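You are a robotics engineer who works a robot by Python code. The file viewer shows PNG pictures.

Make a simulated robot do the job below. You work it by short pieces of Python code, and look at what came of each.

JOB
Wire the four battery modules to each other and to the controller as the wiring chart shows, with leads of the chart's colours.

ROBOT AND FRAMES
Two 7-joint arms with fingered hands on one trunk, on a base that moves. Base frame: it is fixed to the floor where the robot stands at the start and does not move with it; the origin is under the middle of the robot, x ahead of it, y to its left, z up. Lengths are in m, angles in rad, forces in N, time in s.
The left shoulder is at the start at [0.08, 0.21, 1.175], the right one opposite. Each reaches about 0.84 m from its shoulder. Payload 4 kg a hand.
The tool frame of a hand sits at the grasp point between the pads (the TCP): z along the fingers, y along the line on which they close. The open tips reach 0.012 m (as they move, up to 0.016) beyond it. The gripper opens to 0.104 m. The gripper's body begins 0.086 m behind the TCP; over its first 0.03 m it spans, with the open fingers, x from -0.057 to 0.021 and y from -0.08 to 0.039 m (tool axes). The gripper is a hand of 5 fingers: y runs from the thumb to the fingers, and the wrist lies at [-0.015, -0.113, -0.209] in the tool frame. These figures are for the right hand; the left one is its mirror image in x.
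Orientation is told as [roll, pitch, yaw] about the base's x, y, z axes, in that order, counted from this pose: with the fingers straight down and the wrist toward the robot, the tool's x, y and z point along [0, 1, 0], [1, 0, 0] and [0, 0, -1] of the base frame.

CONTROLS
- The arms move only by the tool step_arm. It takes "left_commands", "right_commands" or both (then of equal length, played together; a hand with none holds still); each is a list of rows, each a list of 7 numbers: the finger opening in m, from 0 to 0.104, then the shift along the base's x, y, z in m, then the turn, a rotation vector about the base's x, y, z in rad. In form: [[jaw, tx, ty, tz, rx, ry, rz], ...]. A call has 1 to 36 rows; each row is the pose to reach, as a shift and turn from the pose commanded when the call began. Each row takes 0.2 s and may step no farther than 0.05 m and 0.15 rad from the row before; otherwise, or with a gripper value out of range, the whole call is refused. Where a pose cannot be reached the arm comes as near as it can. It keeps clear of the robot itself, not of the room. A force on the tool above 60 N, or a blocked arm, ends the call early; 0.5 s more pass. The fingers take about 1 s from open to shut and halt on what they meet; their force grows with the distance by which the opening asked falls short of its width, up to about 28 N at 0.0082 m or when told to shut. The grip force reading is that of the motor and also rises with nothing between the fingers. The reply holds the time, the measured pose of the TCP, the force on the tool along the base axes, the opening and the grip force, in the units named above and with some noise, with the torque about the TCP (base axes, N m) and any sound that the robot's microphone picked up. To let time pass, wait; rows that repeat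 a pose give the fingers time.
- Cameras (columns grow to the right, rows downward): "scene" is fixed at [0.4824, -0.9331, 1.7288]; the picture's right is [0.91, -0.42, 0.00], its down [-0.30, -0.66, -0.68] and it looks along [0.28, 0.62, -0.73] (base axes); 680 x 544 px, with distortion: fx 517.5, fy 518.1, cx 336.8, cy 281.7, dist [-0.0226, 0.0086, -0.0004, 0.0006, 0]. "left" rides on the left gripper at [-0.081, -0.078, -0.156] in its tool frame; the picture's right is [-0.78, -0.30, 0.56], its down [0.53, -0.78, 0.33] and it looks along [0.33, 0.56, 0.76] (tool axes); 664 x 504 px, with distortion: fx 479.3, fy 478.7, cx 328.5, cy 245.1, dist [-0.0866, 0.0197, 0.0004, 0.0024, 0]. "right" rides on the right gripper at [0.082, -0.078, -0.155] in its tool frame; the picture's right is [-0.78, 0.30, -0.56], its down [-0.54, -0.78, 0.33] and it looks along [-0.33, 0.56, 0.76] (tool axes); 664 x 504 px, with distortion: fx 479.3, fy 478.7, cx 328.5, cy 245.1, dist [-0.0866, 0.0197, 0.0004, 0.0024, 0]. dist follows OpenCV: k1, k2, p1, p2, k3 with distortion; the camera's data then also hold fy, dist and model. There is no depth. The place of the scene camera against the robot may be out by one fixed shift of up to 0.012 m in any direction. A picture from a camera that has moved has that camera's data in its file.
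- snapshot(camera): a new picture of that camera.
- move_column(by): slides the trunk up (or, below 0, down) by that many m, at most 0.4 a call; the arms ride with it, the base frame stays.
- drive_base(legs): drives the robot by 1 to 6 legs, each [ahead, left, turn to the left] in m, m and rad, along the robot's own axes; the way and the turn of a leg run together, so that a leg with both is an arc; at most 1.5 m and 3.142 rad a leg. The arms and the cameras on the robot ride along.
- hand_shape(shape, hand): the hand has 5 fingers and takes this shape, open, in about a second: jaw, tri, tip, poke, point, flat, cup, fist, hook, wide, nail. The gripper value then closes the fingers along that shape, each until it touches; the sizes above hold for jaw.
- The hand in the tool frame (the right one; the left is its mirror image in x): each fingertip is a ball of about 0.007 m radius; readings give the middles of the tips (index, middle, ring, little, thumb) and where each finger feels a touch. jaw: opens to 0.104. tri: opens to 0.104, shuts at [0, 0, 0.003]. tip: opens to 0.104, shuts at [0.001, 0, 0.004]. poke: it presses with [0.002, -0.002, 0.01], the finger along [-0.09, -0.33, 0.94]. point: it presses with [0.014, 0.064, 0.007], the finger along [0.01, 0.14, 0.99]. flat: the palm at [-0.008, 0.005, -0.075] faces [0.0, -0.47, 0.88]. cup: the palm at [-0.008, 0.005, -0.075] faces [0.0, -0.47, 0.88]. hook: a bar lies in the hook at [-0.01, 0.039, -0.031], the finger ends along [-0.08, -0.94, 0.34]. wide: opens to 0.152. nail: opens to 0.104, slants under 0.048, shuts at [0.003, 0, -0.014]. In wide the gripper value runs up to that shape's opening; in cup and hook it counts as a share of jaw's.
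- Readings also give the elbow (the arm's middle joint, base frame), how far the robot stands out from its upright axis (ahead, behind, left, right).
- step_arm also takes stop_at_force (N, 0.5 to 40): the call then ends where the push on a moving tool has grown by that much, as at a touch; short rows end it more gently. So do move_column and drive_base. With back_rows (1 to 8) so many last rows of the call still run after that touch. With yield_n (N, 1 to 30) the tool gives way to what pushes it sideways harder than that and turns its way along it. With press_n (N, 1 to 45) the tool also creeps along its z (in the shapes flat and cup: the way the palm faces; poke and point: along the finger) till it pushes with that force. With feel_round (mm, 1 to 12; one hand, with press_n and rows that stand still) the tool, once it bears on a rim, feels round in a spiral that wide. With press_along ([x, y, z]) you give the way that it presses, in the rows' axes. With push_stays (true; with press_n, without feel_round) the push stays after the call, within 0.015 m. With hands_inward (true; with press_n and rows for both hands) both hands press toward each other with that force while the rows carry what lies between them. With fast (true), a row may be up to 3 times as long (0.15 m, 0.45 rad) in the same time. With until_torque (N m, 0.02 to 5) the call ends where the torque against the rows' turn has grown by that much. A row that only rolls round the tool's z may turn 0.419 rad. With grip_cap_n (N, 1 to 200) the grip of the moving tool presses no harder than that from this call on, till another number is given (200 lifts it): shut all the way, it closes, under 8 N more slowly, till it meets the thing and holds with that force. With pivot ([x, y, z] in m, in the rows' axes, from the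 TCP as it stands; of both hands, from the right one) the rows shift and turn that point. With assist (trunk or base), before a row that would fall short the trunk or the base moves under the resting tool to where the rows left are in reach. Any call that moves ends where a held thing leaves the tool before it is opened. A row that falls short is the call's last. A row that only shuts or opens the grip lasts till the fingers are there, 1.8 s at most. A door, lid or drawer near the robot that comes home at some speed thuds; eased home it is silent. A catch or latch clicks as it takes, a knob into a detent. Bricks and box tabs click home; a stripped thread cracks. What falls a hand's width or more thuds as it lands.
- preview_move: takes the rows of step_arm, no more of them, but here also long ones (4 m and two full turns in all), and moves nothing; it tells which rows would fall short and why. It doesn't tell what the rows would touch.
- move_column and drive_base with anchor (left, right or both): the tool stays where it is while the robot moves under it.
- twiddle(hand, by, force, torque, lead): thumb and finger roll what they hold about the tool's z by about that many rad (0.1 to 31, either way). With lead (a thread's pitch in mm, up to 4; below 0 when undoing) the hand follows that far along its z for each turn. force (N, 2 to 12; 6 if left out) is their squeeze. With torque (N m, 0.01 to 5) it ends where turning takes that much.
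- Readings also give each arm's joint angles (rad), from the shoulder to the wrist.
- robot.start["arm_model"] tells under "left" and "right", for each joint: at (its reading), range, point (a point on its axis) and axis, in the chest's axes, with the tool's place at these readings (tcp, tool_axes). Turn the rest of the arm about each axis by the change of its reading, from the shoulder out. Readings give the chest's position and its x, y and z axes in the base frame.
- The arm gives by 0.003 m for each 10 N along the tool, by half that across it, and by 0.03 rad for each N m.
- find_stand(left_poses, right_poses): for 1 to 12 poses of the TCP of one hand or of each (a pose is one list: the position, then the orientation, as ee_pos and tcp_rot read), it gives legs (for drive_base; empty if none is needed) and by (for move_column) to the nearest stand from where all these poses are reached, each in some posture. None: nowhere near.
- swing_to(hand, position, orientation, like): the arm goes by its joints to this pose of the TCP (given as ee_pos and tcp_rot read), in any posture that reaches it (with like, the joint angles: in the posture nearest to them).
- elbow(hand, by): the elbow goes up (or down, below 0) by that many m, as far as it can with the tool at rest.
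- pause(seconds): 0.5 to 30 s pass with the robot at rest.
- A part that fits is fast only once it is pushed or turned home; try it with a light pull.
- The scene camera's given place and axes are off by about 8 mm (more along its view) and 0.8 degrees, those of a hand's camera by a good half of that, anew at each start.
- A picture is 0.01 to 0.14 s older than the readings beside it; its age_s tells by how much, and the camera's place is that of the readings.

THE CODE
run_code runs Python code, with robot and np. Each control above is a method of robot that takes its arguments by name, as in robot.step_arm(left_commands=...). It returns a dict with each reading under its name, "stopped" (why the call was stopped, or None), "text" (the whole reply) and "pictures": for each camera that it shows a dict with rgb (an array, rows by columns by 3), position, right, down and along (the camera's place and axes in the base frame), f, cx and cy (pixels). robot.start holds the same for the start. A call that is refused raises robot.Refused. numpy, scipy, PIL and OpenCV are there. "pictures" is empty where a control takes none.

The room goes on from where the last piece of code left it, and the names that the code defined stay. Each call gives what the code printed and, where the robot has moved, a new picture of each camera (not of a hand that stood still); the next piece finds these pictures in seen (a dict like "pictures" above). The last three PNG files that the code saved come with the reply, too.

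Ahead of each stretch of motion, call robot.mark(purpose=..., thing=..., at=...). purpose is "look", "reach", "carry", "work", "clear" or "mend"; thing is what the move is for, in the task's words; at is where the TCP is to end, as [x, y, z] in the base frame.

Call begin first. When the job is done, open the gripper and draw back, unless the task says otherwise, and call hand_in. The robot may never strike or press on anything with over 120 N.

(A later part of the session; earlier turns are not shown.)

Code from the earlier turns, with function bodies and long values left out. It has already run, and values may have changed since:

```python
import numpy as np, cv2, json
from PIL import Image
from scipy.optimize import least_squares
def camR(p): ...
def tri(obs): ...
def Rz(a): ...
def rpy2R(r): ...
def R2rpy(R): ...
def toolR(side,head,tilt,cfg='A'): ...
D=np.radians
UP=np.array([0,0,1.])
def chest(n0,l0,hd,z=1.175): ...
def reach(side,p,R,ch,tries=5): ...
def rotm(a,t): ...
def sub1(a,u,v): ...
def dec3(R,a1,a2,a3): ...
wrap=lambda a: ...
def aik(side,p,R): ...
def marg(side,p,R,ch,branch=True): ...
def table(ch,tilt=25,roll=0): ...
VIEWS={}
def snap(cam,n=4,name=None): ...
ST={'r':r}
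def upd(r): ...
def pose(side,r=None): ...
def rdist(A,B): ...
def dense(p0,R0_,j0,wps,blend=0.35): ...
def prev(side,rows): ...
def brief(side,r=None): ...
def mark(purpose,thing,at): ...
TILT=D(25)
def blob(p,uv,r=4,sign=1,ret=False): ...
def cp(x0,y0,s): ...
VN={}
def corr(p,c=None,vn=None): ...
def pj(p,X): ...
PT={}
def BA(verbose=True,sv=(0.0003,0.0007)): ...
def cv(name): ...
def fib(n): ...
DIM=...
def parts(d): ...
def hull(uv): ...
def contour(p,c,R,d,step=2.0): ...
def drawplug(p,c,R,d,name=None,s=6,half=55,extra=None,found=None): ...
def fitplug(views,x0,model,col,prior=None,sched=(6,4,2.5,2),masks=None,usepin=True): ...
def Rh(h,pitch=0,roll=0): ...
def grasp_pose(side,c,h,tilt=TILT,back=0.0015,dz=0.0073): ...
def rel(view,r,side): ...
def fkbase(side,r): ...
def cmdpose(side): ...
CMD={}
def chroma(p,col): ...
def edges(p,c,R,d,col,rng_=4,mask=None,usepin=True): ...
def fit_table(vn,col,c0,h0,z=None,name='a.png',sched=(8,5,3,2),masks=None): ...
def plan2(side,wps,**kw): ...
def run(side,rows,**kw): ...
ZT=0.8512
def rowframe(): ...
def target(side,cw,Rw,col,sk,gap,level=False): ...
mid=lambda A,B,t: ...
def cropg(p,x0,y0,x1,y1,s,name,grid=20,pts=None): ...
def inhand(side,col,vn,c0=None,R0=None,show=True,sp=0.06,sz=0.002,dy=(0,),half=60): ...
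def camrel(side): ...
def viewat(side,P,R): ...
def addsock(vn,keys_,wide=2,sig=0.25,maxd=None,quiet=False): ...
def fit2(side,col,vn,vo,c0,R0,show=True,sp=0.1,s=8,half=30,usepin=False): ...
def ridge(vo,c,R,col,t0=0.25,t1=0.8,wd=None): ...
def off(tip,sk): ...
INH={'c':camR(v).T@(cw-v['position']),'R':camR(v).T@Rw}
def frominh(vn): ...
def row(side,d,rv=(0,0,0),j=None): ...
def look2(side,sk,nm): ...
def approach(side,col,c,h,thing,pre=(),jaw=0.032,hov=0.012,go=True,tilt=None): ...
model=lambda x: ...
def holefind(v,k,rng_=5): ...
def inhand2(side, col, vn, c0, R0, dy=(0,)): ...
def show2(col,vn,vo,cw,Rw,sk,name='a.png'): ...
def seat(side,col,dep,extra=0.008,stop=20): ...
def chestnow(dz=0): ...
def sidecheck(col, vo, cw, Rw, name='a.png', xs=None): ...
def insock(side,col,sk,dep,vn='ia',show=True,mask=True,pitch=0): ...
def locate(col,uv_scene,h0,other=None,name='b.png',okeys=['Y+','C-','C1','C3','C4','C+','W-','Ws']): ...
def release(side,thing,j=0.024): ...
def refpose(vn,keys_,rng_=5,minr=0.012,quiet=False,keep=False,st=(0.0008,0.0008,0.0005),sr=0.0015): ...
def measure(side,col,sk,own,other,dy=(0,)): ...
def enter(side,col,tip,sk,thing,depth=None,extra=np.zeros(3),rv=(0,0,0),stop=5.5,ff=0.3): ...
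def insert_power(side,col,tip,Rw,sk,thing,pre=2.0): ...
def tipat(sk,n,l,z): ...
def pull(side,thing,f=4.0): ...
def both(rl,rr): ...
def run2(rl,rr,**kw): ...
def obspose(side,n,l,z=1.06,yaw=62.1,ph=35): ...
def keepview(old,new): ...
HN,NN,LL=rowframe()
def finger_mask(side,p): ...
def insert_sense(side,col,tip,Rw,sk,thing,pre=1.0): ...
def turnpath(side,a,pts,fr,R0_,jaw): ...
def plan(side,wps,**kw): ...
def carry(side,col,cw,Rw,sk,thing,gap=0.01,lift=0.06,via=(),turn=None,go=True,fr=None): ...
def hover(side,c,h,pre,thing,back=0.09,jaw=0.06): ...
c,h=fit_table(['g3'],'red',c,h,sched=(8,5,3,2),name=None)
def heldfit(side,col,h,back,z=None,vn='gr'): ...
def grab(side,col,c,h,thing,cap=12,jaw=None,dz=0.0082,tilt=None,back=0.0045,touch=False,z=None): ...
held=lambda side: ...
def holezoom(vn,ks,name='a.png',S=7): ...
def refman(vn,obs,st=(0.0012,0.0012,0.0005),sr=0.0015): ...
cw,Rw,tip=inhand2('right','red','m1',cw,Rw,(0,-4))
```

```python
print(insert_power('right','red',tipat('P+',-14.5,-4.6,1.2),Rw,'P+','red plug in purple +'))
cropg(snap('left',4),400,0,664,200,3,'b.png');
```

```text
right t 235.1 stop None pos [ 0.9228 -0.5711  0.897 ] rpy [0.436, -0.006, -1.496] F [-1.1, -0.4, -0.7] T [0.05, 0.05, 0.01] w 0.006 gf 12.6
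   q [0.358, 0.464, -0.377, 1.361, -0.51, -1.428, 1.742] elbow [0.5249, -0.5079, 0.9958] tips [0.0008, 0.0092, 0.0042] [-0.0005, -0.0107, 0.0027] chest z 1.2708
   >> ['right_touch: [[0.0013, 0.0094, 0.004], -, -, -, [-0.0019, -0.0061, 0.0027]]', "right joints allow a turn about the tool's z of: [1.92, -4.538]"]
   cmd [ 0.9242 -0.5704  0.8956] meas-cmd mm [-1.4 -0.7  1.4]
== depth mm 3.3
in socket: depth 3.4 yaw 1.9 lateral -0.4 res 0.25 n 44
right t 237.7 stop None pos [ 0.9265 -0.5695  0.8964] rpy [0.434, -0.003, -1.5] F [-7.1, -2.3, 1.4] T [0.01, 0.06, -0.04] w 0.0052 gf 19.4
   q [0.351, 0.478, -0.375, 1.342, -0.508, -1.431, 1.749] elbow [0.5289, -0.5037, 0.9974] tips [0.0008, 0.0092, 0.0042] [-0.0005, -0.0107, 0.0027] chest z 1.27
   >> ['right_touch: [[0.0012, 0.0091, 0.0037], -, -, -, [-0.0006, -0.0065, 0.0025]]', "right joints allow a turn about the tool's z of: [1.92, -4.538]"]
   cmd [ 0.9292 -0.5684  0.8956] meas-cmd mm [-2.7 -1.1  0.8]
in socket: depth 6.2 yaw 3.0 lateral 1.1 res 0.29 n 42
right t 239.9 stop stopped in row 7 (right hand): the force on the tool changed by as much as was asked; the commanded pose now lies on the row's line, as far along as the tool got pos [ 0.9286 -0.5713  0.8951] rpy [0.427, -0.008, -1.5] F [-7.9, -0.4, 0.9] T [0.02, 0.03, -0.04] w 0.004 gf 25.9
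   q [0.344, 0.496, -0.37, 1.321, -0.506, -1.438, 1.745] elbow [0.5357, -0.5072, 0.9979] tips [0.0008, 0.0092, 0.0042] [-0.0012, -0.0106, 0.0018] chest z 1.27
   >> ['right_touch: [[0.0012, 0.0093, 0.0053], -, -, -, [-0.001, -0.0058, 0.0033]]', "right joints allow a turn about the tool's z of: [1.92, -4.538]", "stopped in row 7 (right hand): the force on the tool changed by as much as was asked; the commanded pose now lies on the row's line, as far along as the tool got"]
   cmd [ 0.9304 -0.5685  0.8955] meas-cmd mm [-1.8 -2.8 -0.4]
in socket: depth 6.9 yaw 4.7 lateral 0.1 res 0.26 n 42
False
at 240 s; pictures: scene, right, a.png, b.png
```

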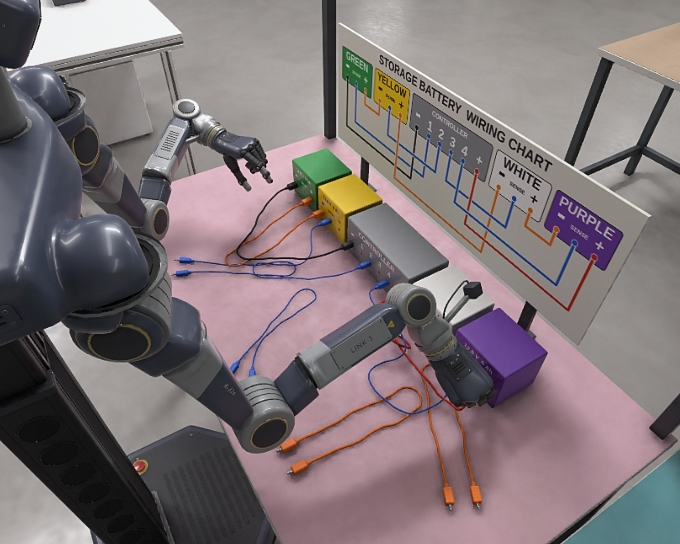

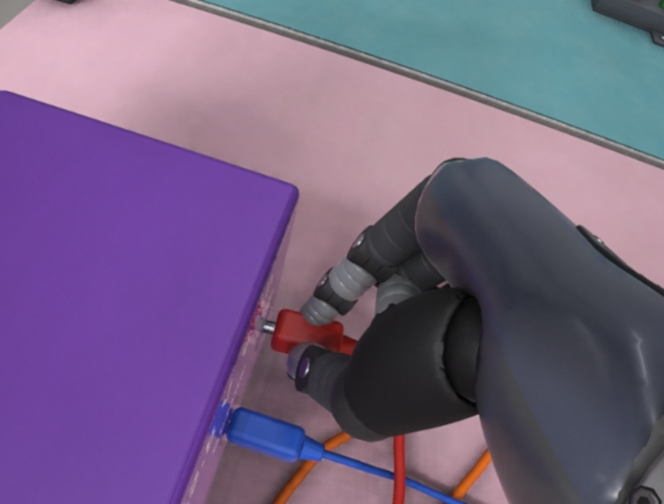

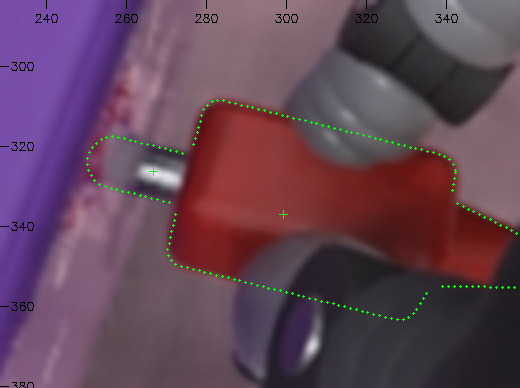

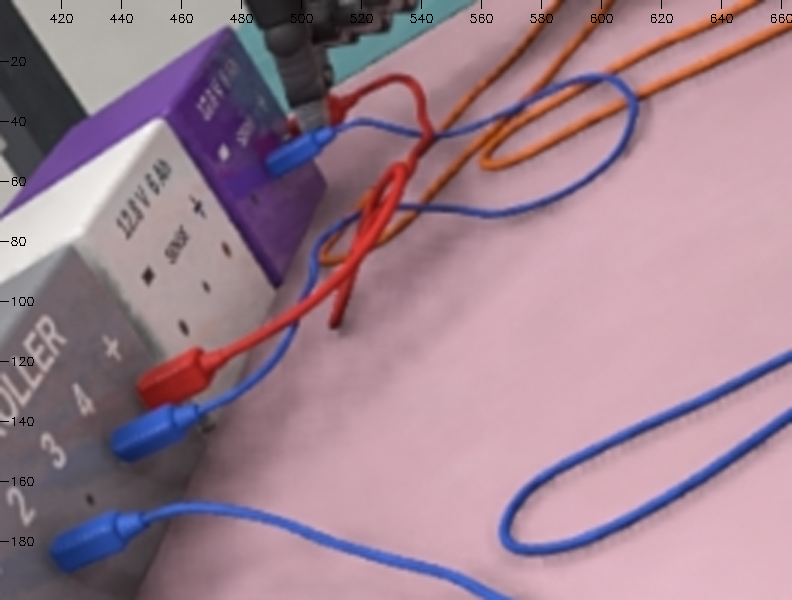

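```python
p0,R0_=CMD['right'];d=pose('right')[0]-p0;d=NN*(d@NN)
mark('mend','red plug in purple +',p0-0.022*NN)
dR=(0,0,-D(2.5))
rows=[row('right',d-0.002*NN)]+[row('right',d-s*NN-0.0015*UP*s/0.0225,np.array(dR)*s/0.0225) for s in (0.003,0.007,0.012,0.017,0.021,0.0225,0.0225)]
r=run('right',rows,grip_cap_n=3)
x,(c_,R_,_)=insock('right','red','P+',0.006)
snap('left',8,'m2');refpose('m2',['C1','C3','W-','Ws','W+','P-'],4,quiet=True);sidecheck('red','m2',c_,R_,'b.png')
```

```text
right t 241.9 stop None pos [ 0.9061 -0.572   0.8941] rpy [0.437, -0.004, -1.539] F [0.0, -0.3, -0.9] T [0.03, -0.01, 0.02] w 0.0063 gf 3.1
   q [0.349, 0.424, -0.367, 1.408, -0.539, -1.466, 1.77] elbow [0.5154, -0.5026, 0.9913] tips [0.0008, 0.0092, 0.0042] [0.0016, -0.0137, 0.0029] chest z 1.2719
   >> ['right_touch: [[0.0011, 0.0059, 0.0045], -, -, -, [0.0019, -0.008, 0.0036]]', "right joints allow a turn about the tool's z of: [1.92, -4.887]"]
   cmd [ 0.9059 -0.5714  0.894 ] meas-cmd mm [ 0.2 -0.6  0.1]
Traceback (most recent call last):
  File "code90", line 7, in <module>
    x,(c_,R_,_)=insock('right','red','P+',0.006)
                ~~~~~~^^^^^^^^^^^^^^^^^^^^^^^^^^
  File "code58", line 11, in insock
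    x,E,e=fitplug([v],[dep,HN+D(dy),0],model,col,None,(8,5,3,2),[mk],usepin=False);sc=len(E[0])-30*e
          ~~~~~~~^^^^^^^^^^^^^^^^^^^^^^^^^^^^^^^^^^^^^^^^^^^^^^^^^^^^^^^^^^^^^^^^^
  File "code14", line 80, in fitplug
    s=least_squares(res,x,x_scale=0.001,loss='cauchy',f_scale=1.5,max_nfev=25);x=s.x
  File "code14", line 79, in res
    return np.concatenate(out)
           ~~~~~~~~~~~~~~^^^^^
ValueError: need at least one array to concatenate
at 242 s; pictures: scene, right
```

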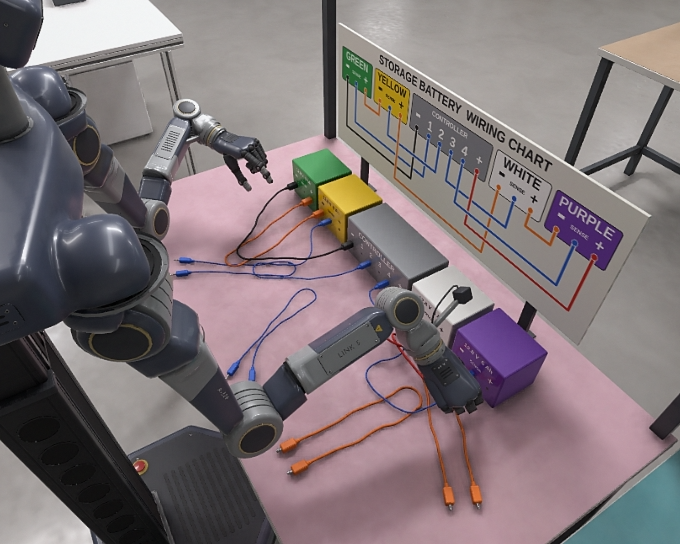

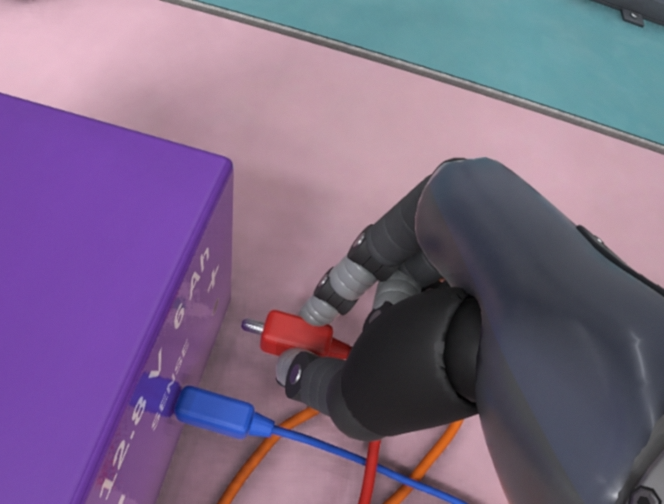

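```python
r=run('right',[row('right',np.zeros(3))]*3,grip_cap_n=12)
snap('right',10,'m1');VN.pop('m1',None);holezoom('m1',['P+'],'b.png',S=5)
cw,Rw=frominh('m1');cw,Rw,tip=inhand2('right','red','m1',cw,Rw,(0,-5,5));off(tip,'P+')
```

```text
right t 245.1 stop None pos [ 0.9062 -0.572   0.8941] rpy [0.437, -0.004, -1.539] F [-0.7, 1.7, 0.6] T [-0.01, 0.02, 0.0] w 0.0044 gf 12.2
   q [0.349, 0.424, -0.367, 1.407, -0.539, -1.466, 1.77] elbow [0.5154, -0.5026, 0.9913] tips [0.0008, 0.0092, 0.0042] [-0.0027, -0.0137, 0.0031] chest z 1.2719
   >> ['right_touch: [[-0.0002, 0.0063, 0.0042], -, -, -, [-0.0014, -0.0095, 0.0045]]', "right joints allow a turn about the tool's z of: [1.92, -4.887]"]
   cmd [ 0.9059 -0.5714  0.894 ] meas-cmd mm [ 0.3 -0.6  0.1]
P+ [220.7917 305.2745] origin 200 283
own view: head 13.2 res 0.43 n 77
tip - socket (n,l,z) mm [-11.3   7.9  -1.6]
at 246 s; pictures: scene, b.png
```

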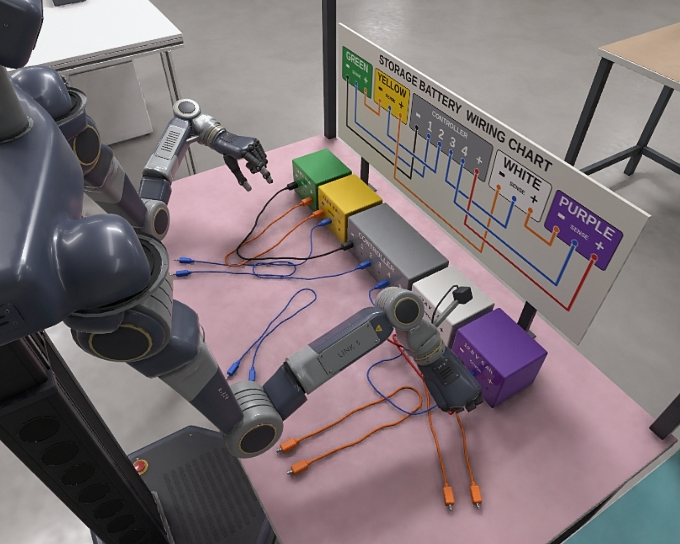

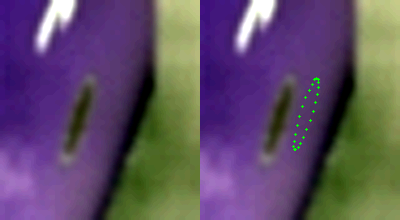

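```python
for i in range(3):
    snap('right',2,'m1');VN.pop('m1',None);cw,Rw=frominh('m1');cw,Rw,tip=inhand2('right','red','m1',cw,Rw,(0,-6,8))
snap('right',8,'m1');VN.pop('m1',None);u=pj(cv('m1'),PT['P+'])[0];print(u)
refman('m1',{'P+':u+np.array([215.3-220.8,306.5-305.3])})
cw,Rw=frominh('m1');cw,Rw,tip=inhand2('right','red','m1',cw,Rw,(0,-6,8));off(tip,'P+')
snap('left',12,'m2');refpose('m2',['C1','C3','W-','Ws','W+','P-'],4,quiet=True)
show2('red','m1','m2',cw,Rw,'P+');sidecheck('red','m2',cw,Rw,'b.png')
```

```text
own view: head 12.2 res 0.28 n 78
own view: head 12.2 res 0.28 n 78
own view: head 12.2 res 0.33 n 78
[220.8102 305.2318]
corr [-1.6 -1.3  0.  -0.4  0.5 -0.3]
own view: head 12.3 res 0.31 n 77
tip - socket (n,l,z) mm [-12.8   6.3  -1.6]
side mm -21:+0.7(w12) -18:-0.2(w12) -15:-0.0(w14) -12:-1.0(w17) -9:-3.2(w16) 9:+3.2(w14) 11:+2.9(w13) 13:+3.2(w12) 15:+4.8(w13)
at 246 s; pictures: a.png, b.png
```

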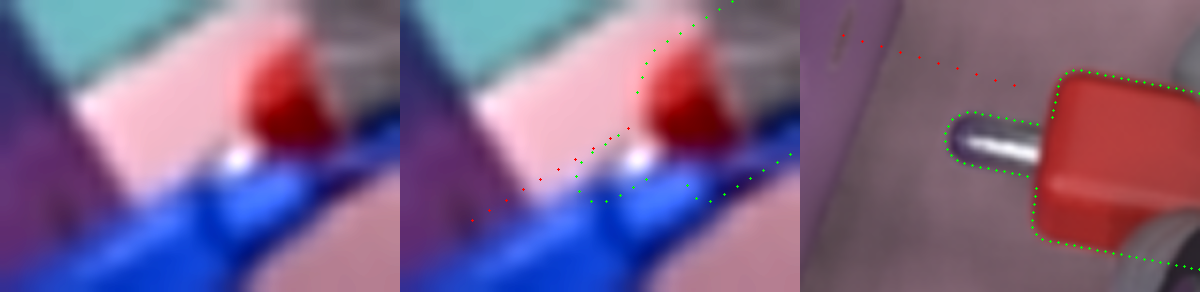

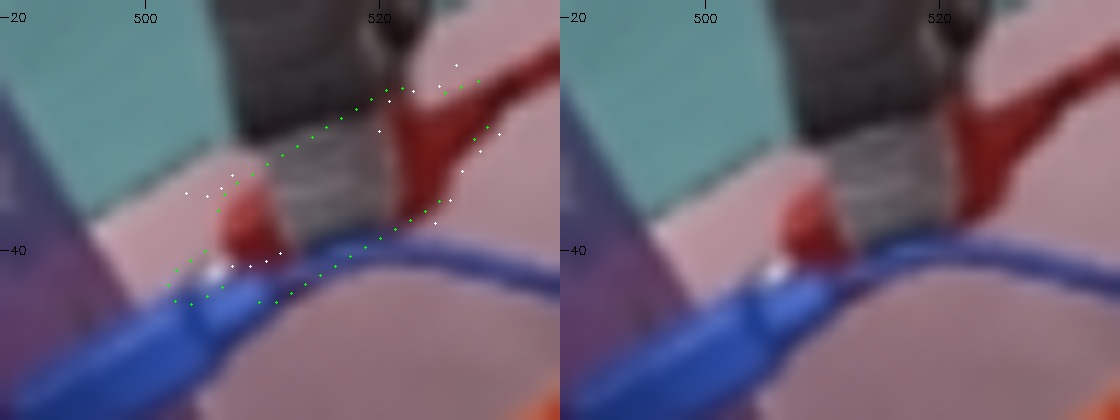

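```python
Rw2=Rh(D(10.2),D(4.5));tip2=tipat('P+',-12.8,5.3,-3.8);cw2=tip2-Rw2[:,0]*0.0234
v=cv('m1');INH.update(c=camR(v).T@(cw2-v['position']),R=camR(v).T@Rw2)
dR=Rh(HN-D(2))@Rw2.T;p0,R0_=CMD['right']
pt=tipat('P+',-10,0,0)-dR@(tip2-pose('right')[0])+(p0-pose('right')[0])
mark('mend','red plug to purple +',pt)
rows=plan2('right',[(pt,dR@R0_,0)],n=4);rows+=[rows[-1]]*2
run('right',rows)
snap('right',10,'m1');VN.pop('m1',None);holezoom('m1',['P+'],'b.png',S=5)
u=pj(cv('m1'),PT['P+'])[0];refman('m1',{'P+':u+np.array([-5.5,1.5])})
cw,Rw=frominh('m1');cw,Rw,tip=inhand2('right','red','m1',cw,Rw,(0,-6,6));off(tip,'P+')
snap('left',12,'m2');refpose('m2',['C1','C3','W-','Ws','W+','P-'],4,quiet=True)
show2('red','m1','m2',cw,Rw,'P+');sidecheck('red','m2',cw,Rw,None)
```

```text
right t 247.0 stop None pos [ 0.9089 -0.5728  0.8972] rpy [0.514, 0.011, -1.633] F [-0.1, 0.5, 1.5] T [-0.01, 0.02, 0.02] w 0.0059 gf 11.7
   q [0.332, 0.41, -0.356, 1.405, -0.585, -1.459, 1.906] elbow [0.5116, -0.4953, 0.9863] tips [0.0008, 0.0092, 0.0042] [0.0014, -0.0146, 0.0031] chest z 1.2719
   >> ['right_touch: [[0.0016, 0.0056, 0.0046], -, -, -, [0.0012, -0.0098, 0.0039]]', "right joints allow a turn about the tool's z of: [2.269, -1.222]"]
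   cmd [ 0.9083 -0.5737  0.8955] meas-cmd mm [0.6 0.9 1.7]
P+ [216.5793 326.6911] origin 196 304
corr [-1.8 -1.2 -0.  -0.3  0.5 -0.3]
own view: head -0.4 res 0.18 n 63
tip - socket (n,l,z) mm [-11.7  -3.5   0.5]
side mm -21:+0.2(w12) -18:-0.4(w12) -15:-0.3(w14) -12:-0.8(w16) -9:-2.2(w17) 9:+6.3(w8) 11:+2.4(w16) 13:+1.6(w18) 15:+1.4(w17)
at 247 s; pictures: scene, right, b.png, a.png
```

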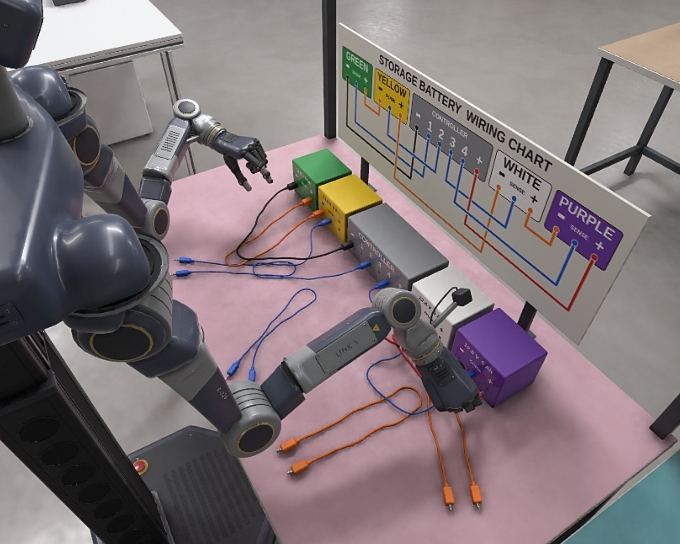

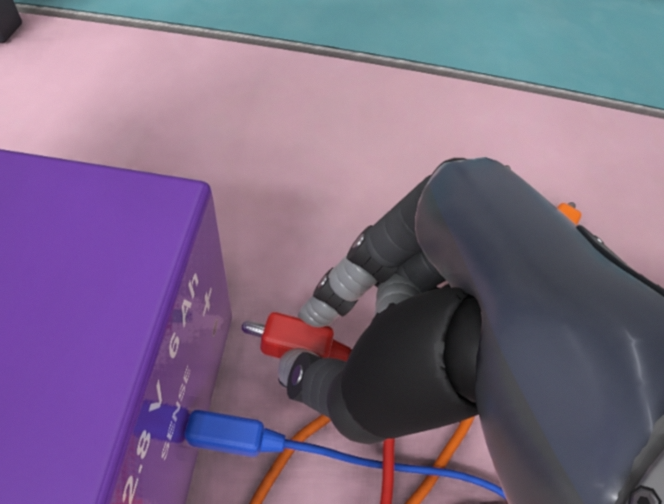

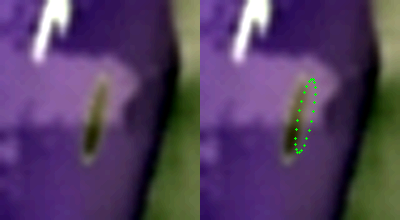

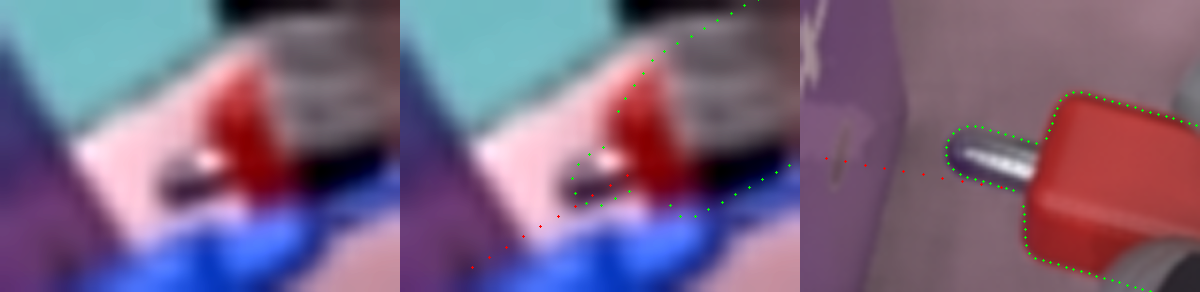

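```python
VN.pop('m1');u=pj(cv('m1'),PT['P+'])[0];refman('m1',{'P+':u+np.array([-2.1,0.6])})
cw,Rw=frominh('m1');cw,Rw,tip=inhand2('right','red','m1',cw,Rw,(0,-6,6));off(tip,'P+')
show2('red','m1','m2',cw,Rw,'P+');sidecheck('red','m2',cw,Rw,'b.png')
```

```text
corr [-0.7 -0.5  0.  -0.1  0.2 -0.1]
own view: head -0.3 res 0.16 n 67
tip - socket (n,l,z) mm [-10.5  -2.9   0.5]
side mm -21:-0.4(w11) -18:-0.3(w13) -15:-0.1(w16) -12:-1.2(w17) -9:-2.6(w16) 9:+5.2(w10) 11:+1.9(w18) 13:+1.4(w17) 15:+1.4(w17)
at 247 s; pictures: a.png, b.png
```

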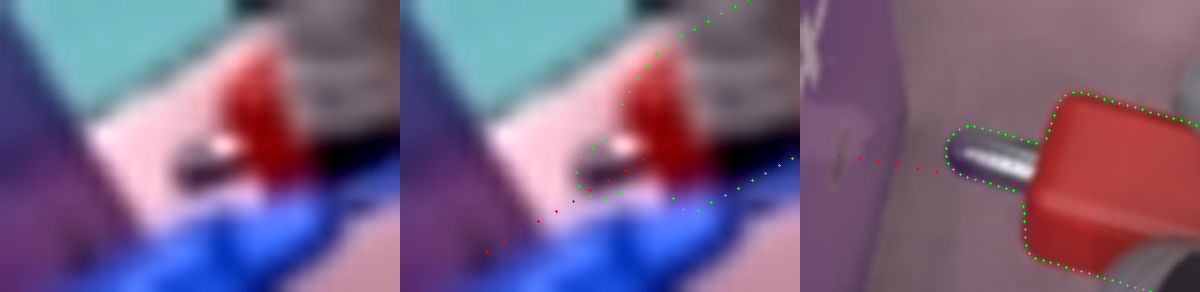

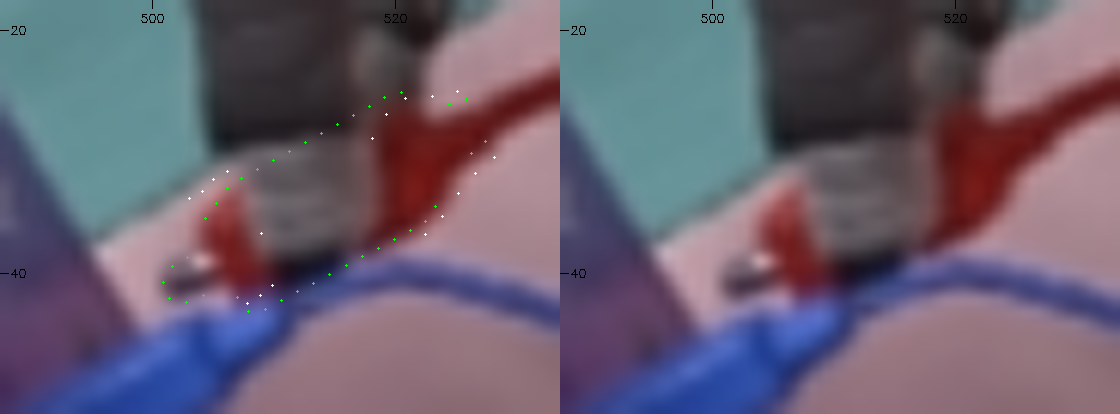

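```python
def insert_power(side,col,tip,Rw,sk,thing,pre=2.5):
    sg=-1 if side=='left' else 1
    rv=(0,0,float(wrap(HN-sg*D(pre)-np.arctan2(Rw[1,0],Rw[0,0]))))
    if abs(rv[2])<D(1.2): rv=(0,0,0)
    dep=enter(side,col,tip,sk,thing,depth=0.0056,rv=rv,stop=6,ff=0.2)
    x,_=insock(side,col,sk,max(dep,0.002))
    if dep<0.0022 or abs(x[1]-HN)>D(9): print('== not entered straight');return False
    def steer(x): return LL*np.clip((x[1]-HN+sg*D(2))*0.03,-0.003,0.003)*(abs(x[1]-HN+sg*D(2))>D(1.5))
    st=steer(x)
    r=run(side,[row(side,st*0.6)]+[row(side,st+(NN+sg*0.28*LL)*s) for s in np.arange(0.0013,0.0053,0.0013)],grip_cap_n=19)
    if 'snap' not in r['text']:
        x,_=insock(side,col,sk,0.005)
        if x[0]<0.003 or abs(x[1]-HN)>D(8): print('== cocked');return False
        st=steer(x)
        r=run(side,[row(side,st*min(1,0.6+0.4*i)+(NN+sg*0.2*LL)*s) for i,s in enumerate(np.arange(0.0005,0.0096,0.0015))],grip_cap_n=26,stop_at_force=14)
    ok='snap' in r['text']
    if ok: pull(side,thing,3.3 if side=='right' else 4)
    x,_=insock(side,col,sk,0.008);return ok
print(insert_power('right','red',tipat('P+',-10.5,-2.7,0.8),Rw,'P+','red plug in purple +',pre=3.5))
```

```text
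right t 248.9 stop None pos [ 0.9224 -0.5708  0.8954] rpy [0.511, 0.006, -1.569] F [-5.0, -1.8, -0.1] T [-0.02, -0.01, -0.01] w 0.0059 gf 12.1
   q [0.332, 0.44, -0.356, 1.365, -0.555, -1.41, 1.862] elbow [0.52, -0.5002, 0.9899] tips [0.0008, 0.0092, 0.0042] [0.0003, -0.0134, 0.0033] chest z 1.2703
   >> ['right_touch: [[0.0008, 0.0072, 0.0036], -, -, -, [-0.0003, -0.0076, 0.0033]]', "right joints allow a turn about the tool's z of: [1.92, -1.222]"]
   cmd [ 0.924  -0.5703  0.8947] meas-cmd mm [-1.6 -0.5  0.7]
== depth mm 3.2
in socket: depth 3.8 yaw -3.1 lateral 1.3 res 0.24 n 44
right t 250.5 stop None pos [ 0.9256 -0.5699  0.8956] rpy [0.509, 0.008, -1.576] F [-9.7, -1.5, 1.3] T [0.01, -0.01, -0.06] w 0.0037 gf 19.4
   q [0.323, 0.457, -0.354, 1.34, -0.555, -1.414, 1.871] elbow [0.5251, -0.5031, 0.9915] tips [0.0009, 0.0095, 0.0054] [-0.0013, -0.0125, 0.0031] chest z 1.2699
   >> ['right_touch: [[0.0005, 0.0084, 0.0047], -, -, -, [-0.0002, -0.0071, 0.0031]]', "right joints allow a turn about the tool's z of: [1.745, -4.887]"]
   cmd [ 0.929  -0.5683  0.8947] meas-cmd mm [-3.4 -1.6  0.9]
in socket: depth 3.9 yaw -0.6 lateral 1.8 res 0.18 n 41
right t 252.1 stop None pos [ 0.9311 -0.5683  0.8965] rpy [0.507, 0.008, -1.578] F [-14.7, -3.4, 2.8] T [0.01, 0.02, -0.09] w 0.0031 gf 25.9
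   q [0.312, 0.482, -0.353, 1.309, -0.552, -1.415, 1.88] elbow [0.5311, -0.5002, 0.9955] tips [0.0009, 0.0095, 0.0054] [-0.0016, -0.011, 0.0022] chest z 1.2708
   >> ['right_touch: [[0.0012, 0.0077, 0.0038], -, -, -, [-0.0015, -0.0059, 0.0028]]', "right joints allow a turn about the tool's z of: [1.745, -4.887]", 'heard: snap']
   cmd [ 0.9382 -0.5653  0.8947] meas-cmd mm [-7.1 -3.   1.8]
right t 253.2 stop None pos [ 0.9273 -0.5686  0.897 ] rpy [0.517, 0.005, -1.567] F [2.6, -0.6, 1.1] T [-0.07, 0.0, 0.02] w 0.0031 gf 25.9
   q [0.323, 0.447, -0.353, 1.354, -0.559, -1.403, 1.868] elbow [0.5235, -0.5, 0.9951] tips [0.0009, 0.0095, 0.0054] [0.0005, -0.0122, 0.0034] chest z 1.2722
   >> ['right_touch: [[0.002, 0.0078, 0.004], -, -, -, [0.0002, -0.0066, 0.0032]]', "right joints allow a turn about the tool's z of: [1.92, -1.222]"]
   cmd [ 0.926  -0.5683  0.8947] meas-cmd mm [ 1.3 -0.3  2.3]
== pull N 2.5
in socket: depth 11.4 yaw -4.0 lateral 0.4 res 0.35 n 43
True
at 253 s; pictures: scene, right, a.png
```

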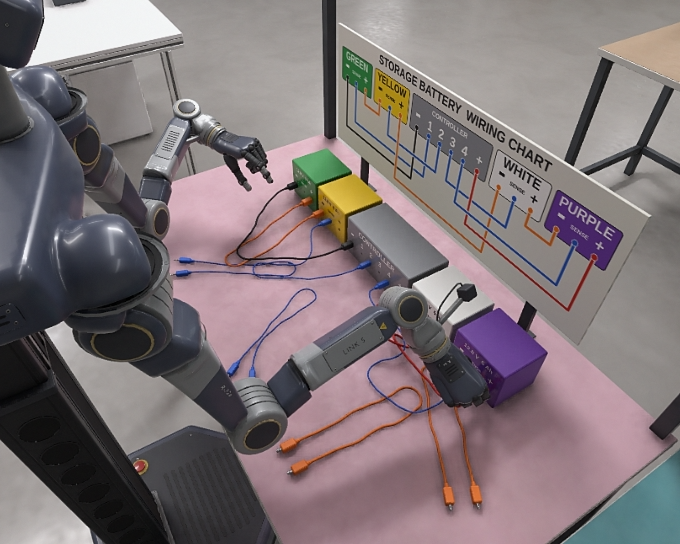

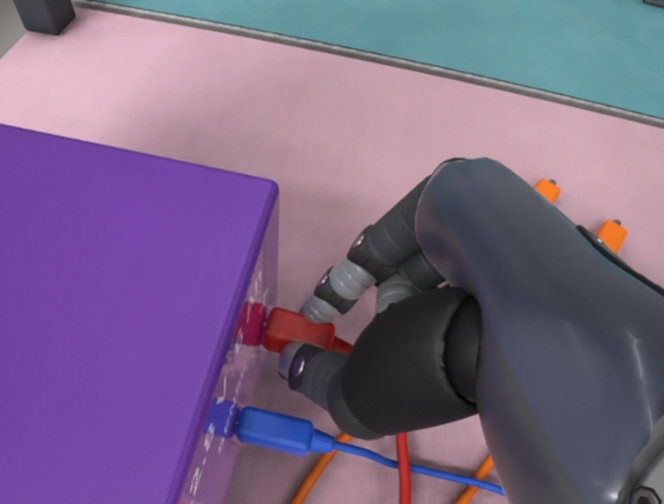

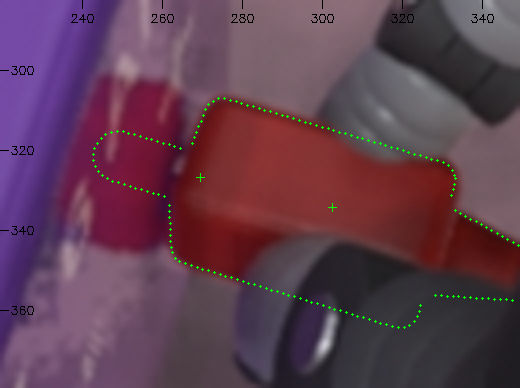

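```python
c,h=locate('orange',(298,467),D(182),None,name=None)
release('right','red plug in purple +',0.025)
p0,R0_=CMD['right'];Rm=toolR('right',HN,TILT);a=(h-HN)%(2*np.pi)
pre=[(p0-0.06*R0_[:,2]-0.03*NN,Rz(0.05*a)@Rm,0.036),(np.array([0.73,-0.57,0.99]),Rz(0.55*a)@Rm,0.038)]
rows=approach('right','orange',c,h,'orange lead plug',pre=pre,jaw=0.036,hov=0.016)
snap('right',6,'g3');VN.pop('g3',None)
c,h=fit_table(['g3'],'orange',c,h,sched=(14,8,5,3,2),name=None)
snap('left',6,'lo');snap('scene',6,'sc')
cropg(VIEWS['lo'],400,0,664,200,3,'a.png');cropg(VIEWS['sc'],340,270,520,430,4,'b.png');
```

```text
located [ 0.5777 -0.5501] head 186.7 res 0.43 n [26]
right t 254.4 stop None pos [ 0.9177 -0.5675  0.9156] rpy [0.512, 0.01, -1.567] F [0.5, 0.3, 0.0] T [0.0, -0.02, -0.01] w 0.0281 gf 0.1
   q [0.326, 0.438, -0.346, 1.435, -0.553, -1.463, 1.822] elbow [0.519, -0.4995, 0.9895] tips [0.0002, 0.0218, 0.0037] [0.001, -0.0218, 0.0029] chest z 1.2705
   >> ["right joints allow a turn about the tool's z of: [2.269, -5.061]"]
   cmd [ 0.9176 -0.5685  0.9153] meas-cmd mm [0.1 1.  0.3]
31 every row is in reach
right t 260.9 stop None pos [ 0.5818 -0.551   0.8785] rpy [0.448, 0.002, 1.694] F [-0.1, 0.6, -1.1] T [-0.02, 0.02, -0.03] w 0.036 gf 0.2
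   q [1.634, 0.909, -1.738, 1.562, 1.576, -1.805, -1.368] elbow [0.405, -0.711, 1.0914] tips [-0.0004, 0.0249, 0.0041] [-0.0004, -0.0265, 0.0032] chest z 1.2703
   >> ["right joints allow a turn about the tool's z of: [2.618, -2.094]"]
   cmd [ 0.5809 -0.5497  0.8781] meas-cmd mm [ 0.9 -1.3  0.4]
plug [ 0.5777 -0.5518] head 183.7 res 0.25 n 115
at 261 s; pictures: scene, right, a.png, b.png
```

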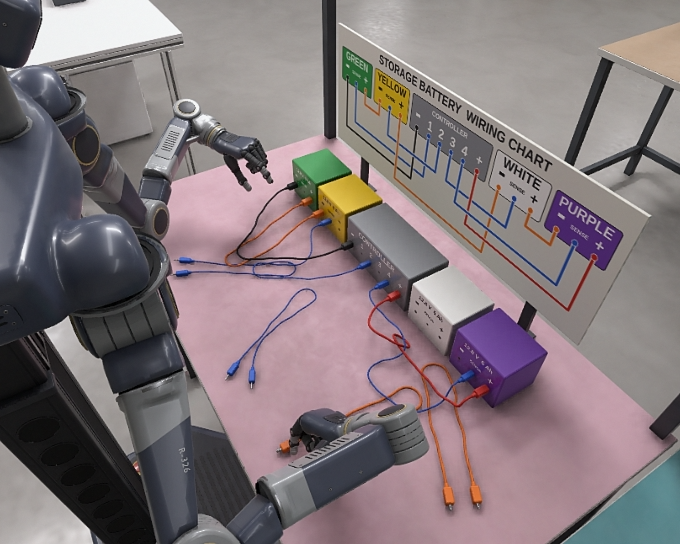

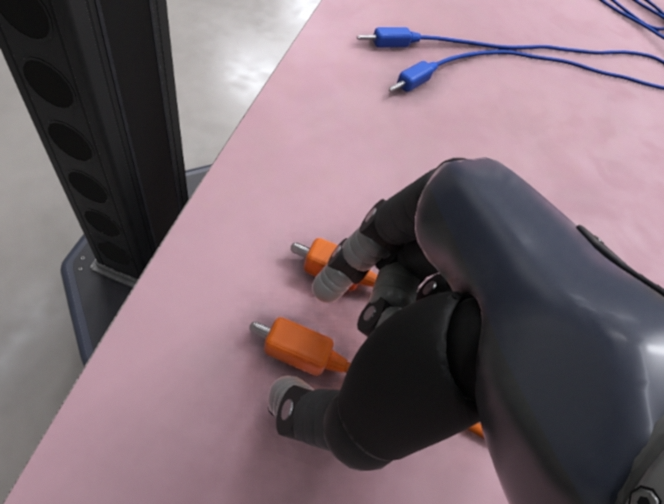

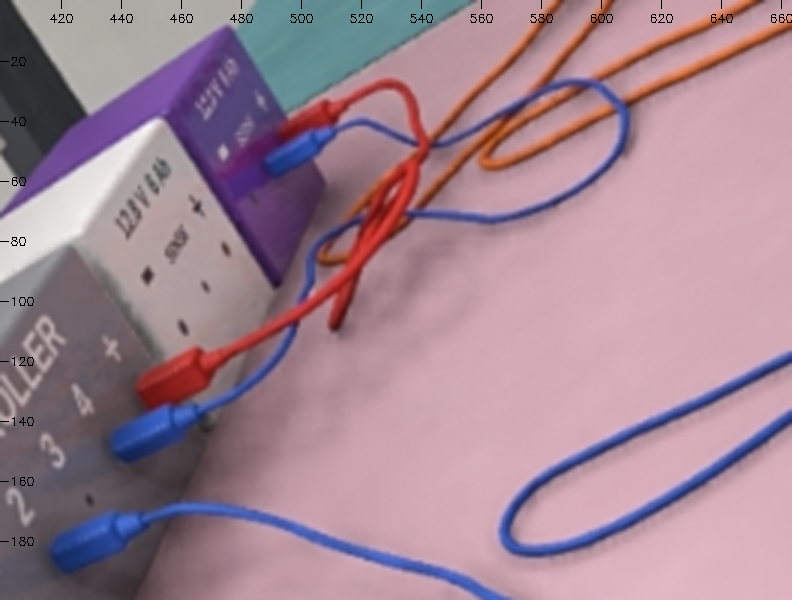

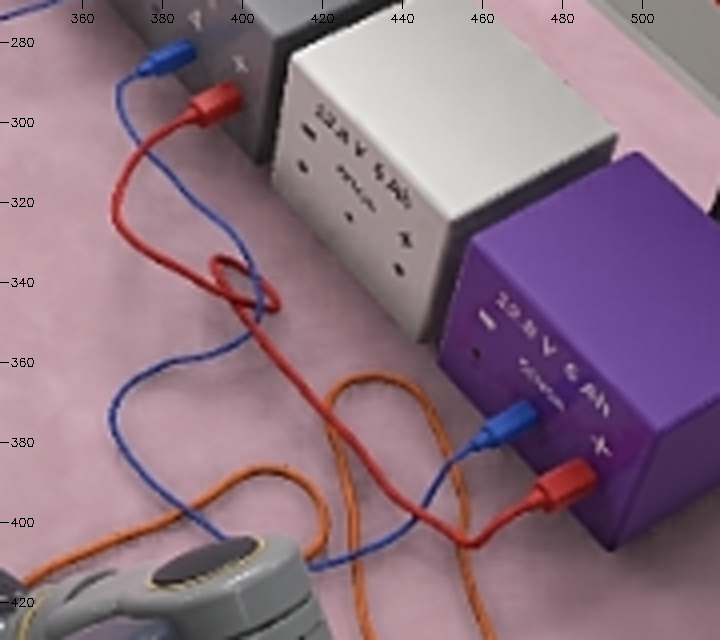

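```python
refpose('lo',['C1','C3','W-','Ws','W+','P-'],4,quiet=True)
from scipy.interpolate import splprep,splev
def dens(P,n=300):
    t,_=splprep(np.array(P).T,s=0,k=2);return np.array(splev(np.linspace(0,1,n),t)).T
fs=cp(340,270,4);fl=cp(400,0,3)
def trace(Ps_,Pl_,nm):
    A=dens([fs(*p) for p in Ps_],14);B=dens([fl(*p) for p in Pl_]);j0=0;out=[]
    for a in A:
        es=[tri([(cv('sc'),a),(cv('lo'),b)]) for b in B[j0:j0+120:2]];e=[np.abs(q[1]).sum() for q in es];i=int(np.argmin(e));j0+=2*i;X=es[i][0]-PT['W-']
        out.append('(%d,%d,%d)%s'%(X@NN*1000,X@LL*1000,X[2]*1000,'?' if e[i]>3 else ''))
    print(nm,' '.join(out))
trace([(190,113),(140,150),(117,210),(150,250),(230,298),(260,330),(330,410),(390,490),(470,543),(530,502)],[(212,360),(270,328),(330,290),(365,240),(405,180),(427,140),(412,98),(385,84),(340,102)],'red')
trace([(140,72),(118,100),(150,160),(200,210),(240,245),(260,300),(235,340),(160,365),(115,410)],[(195,415),(250,390),(290,340),(312,270),(330,230),(380,213),(440,214),(500,218),(570,190),(622,130)],'blue')
print([(k,round((PT[k]-PT['W-'])@LL*1000)) for k in ('C+','Ws','W+','P-','Ps')])
```

```text
red (-30,60,1) (-61,55,1) (-97,30,9) (-107,0,11) (-110,-41,32) (-99,-65,31) (-94,-88,25) (-88,-112,20)? (-84,-135,14)? (-80,-157,8)? (-75,-180,2)? (-68,-205,-2)? (-59,-219,-3)? (-34,-217,2)
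blue (-34,101,0) (-54,92,-4) (-63,69,-3) (-65,42,0) (-66,18,2) (-61,0,-1) (-56,-17,-5) (-59,-40,-3) (-68,-56,-9) (-84,-61,-19) (-99,-55,-28) (-115,-46,-34) (-133,-46,-37) (-153,-55,-36)
[('C+', 60), ('Ws', -40), ('W+', -80), ('P-', -140), ('Ps', -180)]
at 261 s; pictures: none, as the robot has not moved
```

```python
def carry(side,col,cw,Rw,sk,thing,gap=0.01,lift=0.06,via=(),turn=None,go=True,fr=None,bn=0.03,bz=0.035,pre=0):
    pt,Rt=target(side,cw,Rw,col,sk,gap);p0,R0_=CMD[side]
    if pre:
        dR=Rz(D(pre)*(1 if side=='left' else -1));tp=PT[sk]-gap*NN;pt=tp+dR@(pt-tp);Rt=dR@Rt
    if side=='right': pt=pt+0.0005*UP
    a=wrap(HN-np.arctan2(Rw[1,0],Rw[0,0]))
    if turn is not None: a=a+2*np.pi*np.round((turn-a)/(2*np.pi))
    A=p0+lift*UP;B=pt-bn*NN+bz*UP
    pts=[A]+[np.array(v_,float) for v_ in via]+[B]
    if len(pts)==2 and abs(a)>2: pts=[A,(A+B)/2+0.01*UP,B]
    L=np.r_[0,np.cumsum([np.linalg.norm(q-p) for p,q in zip(pts,pts[1:])])];fr=fr or 0.06+0.94*L/L[-1]
    wps=[(p,Rz(a*f)@R0_,0) for p,f in zip(pts,fr)]+[(pt,Rt,0)]
    rows=plan2(side,wps,v=0.032,w=0.125)
    if len(rows)>34: rows=plan2(side,wps,v=0.04,w=0.142)
    rows+=[rows[-1]]*max(0,min(2,36-len(rows)))
    t=prev(side,rows[:36]);print(len(rows),t.split('\n')[0])
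    if go and t.startswith('every') and len(rows)<=36:
        mark('carry',thing,pt);run(side,rows);return True
    print(t);return False
cw,Rw=grab('right','orange',c,h,'orange lead plug',back=0.005)
if held('right'):
    if carry('right','orange',cw,Rw,'W-','orange lead plug to white -',lift=0.09,via=[(0.72,-0.47,0.975)],gap=0.009,turn=-D(177),bn=0.006,bz=0.075,pre=2.5):
        cw,Rw,tip=measure('right','orange','W-',['W-','Ws','W+'],['C1','C3','Y+'],dy=(0,-8,8))
```

```text
right t 264.0 stop None pos [ 0.5855 -0.5508  0.8634] rpy [0.445, 0.006, 1.64] F [1.4, -1.0, 0.1] T [0.0, -0.01, 0.0] w 0.0163 gf 11.4
   q [1.625, 0.965, -1.822, 1.522, 1.641, -1.686, -1.375] elbow [0.4042, -0.7189, 1.1067] tips [0.0007, 0.0118, 0.0032] [-0.0002, -0.0117, 0.0027] chest z 1.2703
   >> ['right_touch: [[0.0006, 0.007, 0.0028], -, -, -, [0.0006, -0.0069, 0.0014]]', "right joints allow a turn about the tool's z of: [2.618, -2.094]"]
   cmd [ 0.5843 -0.5514  0.863 ] meas-cmd mm [1.2 0.6 0.4]
held: c [ 0.5769 -0.5523  0.8585] head 186.2 res 0.26 n 72 in tool [ 5.7 -0.9  8.1]
32 every row is in reach
right t 271.2 stop None pos [ 0.8812 -0.3527  0.8974] rpy [0.447, 0.007, -1.533] F [-0.7, 0.4, -0.5] T [-0.01, 0.06, 0.0] w 0.0167 gf 11.7
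   q [0.113, 0.7, -0.981, 1.251, -0.18, -1.88, 2.438] elbow [0.5966, -0.4851, 1.0344] tips [0.0007, 0.0118, 0.0032] [0.0016, -0.0124, 0.0025] chest z 1.2704
   >> ['right_touch: [[0.0012, 0.0078, 0.0028], -, -, -, [0.0003, -0.0074, 0.0017]]', "right joints allow a turn about the tool's z of: [1.571, -6.283]"]
   cmd [ 0.8819 -0.3534  0.8959] meas-cmd mm [-0.7  0.7  1.5]
m1 W-:(-2.7,4.5)123 Ws:(-1.7,1.2)116 W+:(-1.4,1.6)130 | corr [-0.3 -1.5 -0.2 -0.4  0.3  0.7]
tip - socket (n,l,z) mm [-8.1 -0.9 -0.1]
own view: head 2.5 res 0.25 n 63
tip - socket (n,l,z) mm [-7.5 -1.5 -0.1]
side mm -21:-0.2(w9) -18:+0.5(w9) -15:+1.6(w13) -12:+1.3(w17) -9:-0.2(w18) 9:+0.5(w20) 11:+0.7(w19) 13:+0.3(w18) 15:-0.1(w17)
at 271 s; pictures: scene, right, b.png, a.png
```

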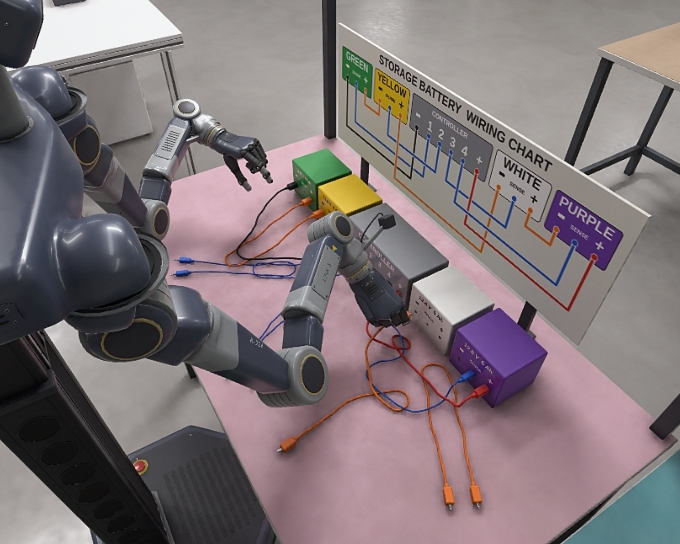

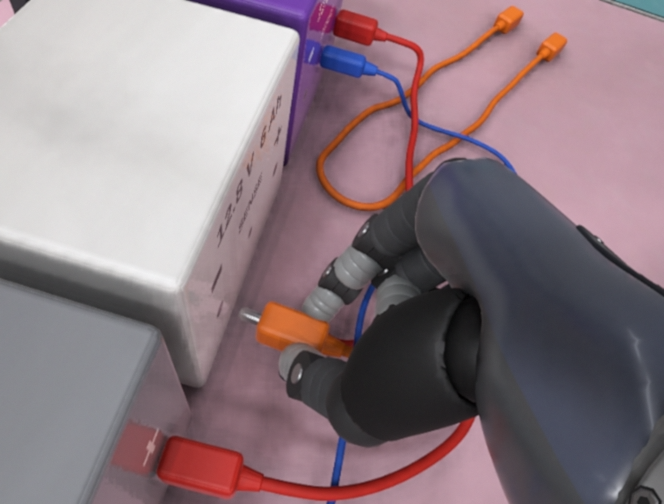

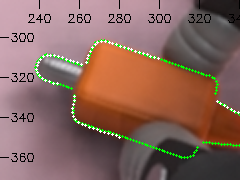

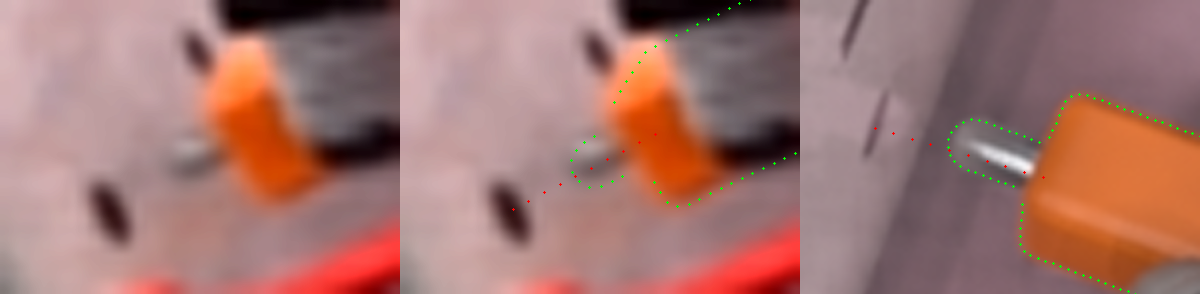

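```python
print(insert_power('right','orange',tipat('W-',-7.5,-1.1,0.3),Rw,'W-','orange plug in white -',pre=3.5))
```

```text
right t 273.1 stop None pos [ 0.8941 -0.3499  0.8951] rpy [0.445, 0.011, -1.536] F [-1.4, -1.3, 0.2] T [-0.02, 0.02, -0.03] w 0.0148 gf 12.2
   q [0.087, 0.731, -0.96, 1.189, -0.164, -1.852, 2.436] elbow [0.605, -0.4811, 1.0387] tips [0.0013, 0.0114, 0.003] [0.0005, -0.0101, 0.0012] chest z 1.2713
   >> ['right_touch: [[0.0011, 0.0073, 0.0032], -, -, -, [-0.0002, -0.0084, 0.002]]', "right joints allow a turn about the tool's z of: [1.047, -6.283]"]
   cmd [ 0.8947 -0.3503  0.8956] meas-cmd mm [-0.6  0.4 -0.5]
== depth mm 5.6
in socket: depth 4.2 yaw -4.7 lateral 0.9 res 0.17 n 44
right t 274.8 stop None pos [ 0.8969 -0.3503  0.8962] rpy [0.445, 0.009, -1.537] F [-8.7, -3.1, 1.6] T [-0.01, -0.04, -0.06] w 0.0126 gf 18.9
   q [0.079, 0.744, -0.951, 1.166, -0.159, -1.841, 2.435] elbow [0.6093, -0.481, 1.0418] tips [0.0024, 0.0096, 0.0025] [-0.0017, -0.0095, 0.0013] chest z 1.2715
   >> ['right_touch: [[0.0021, 0.007, 0.0034], -, -, -, [-0.0011, -0.0081, 0.0012]]', "right joints allow a turn about the tool's z of: [1.047, -6.283]"]
   cmd [ 0.8998 -0.3496  0.8956] meas-cmd mm [-2.9 -0.7  0.6]
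in socket: depth 4.5 yaw -2.3 lateral 1.2 res 0.41 n 41
right t 276.4 stop None pos [ 0.9026 -0.3487  0.8969] rpy [0.439, 0.004, -1.541] F [-15.3, -6.4, 1.5] T [0.0, -0.01, -0.04] w 0.012 gf 26.1
   q [0.058, 0.766, -0.939, 1.122, -0.147, -1.831, 2.433] elbow [0.6124, -0.4759, 1.0447] tips [0.0012, 0.0108, 0.003] [-0.0017, -0.0095, 0.0013] chest z 1.2697
   >> ['right_touch: [[0.0009, 0.0082, 0.0031], -, -, -, [-0.0013, -0.0071, 0.0002]]', "right joints allow a turn about the tool's z of: [1.047, -6.283]", 'heard: snap']
   cmd [ 0.909  -0.3466  0.8956] meas-cmd mm [-6.4 -2.1  1.3]
right t 277.5 stop None pos [ 0.8996 -0.3491  0.8946] rpy [0.45, 0.01, -1.531] F [4.6, -1.1, -2.6] T [-0.03, -0.02, 0.09] w 0.012 gf 26.2
   q [0.079, 0.735, -0.949, 1.176, -0.171, -1.838, 2.433] elbow [0.6044, -0.4814, 1.0406] tips [0.0007, 0.0104, 0.0036] [0.0018, -0.009, 0.0015] chest z 1.2702
   >> ['right_touch: [[0.0007, 0.0071, 0.0029], -, -, -, [0.0017, -0.0079, 0.0013]]', "right joints allow a turn about the tool's z of: [1.047, -6.283]"]
   cmd [ 0.8961 -0.3491  0.8956] meas-cmd mm [ 3.5 -0.  -1. ]
== pull N 4.4
in socket: depth 8.3 yaw -6.9 lateral 2.1 res 0.23 n 36
True
at 278 s; pictures: scene, right, a.png
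```

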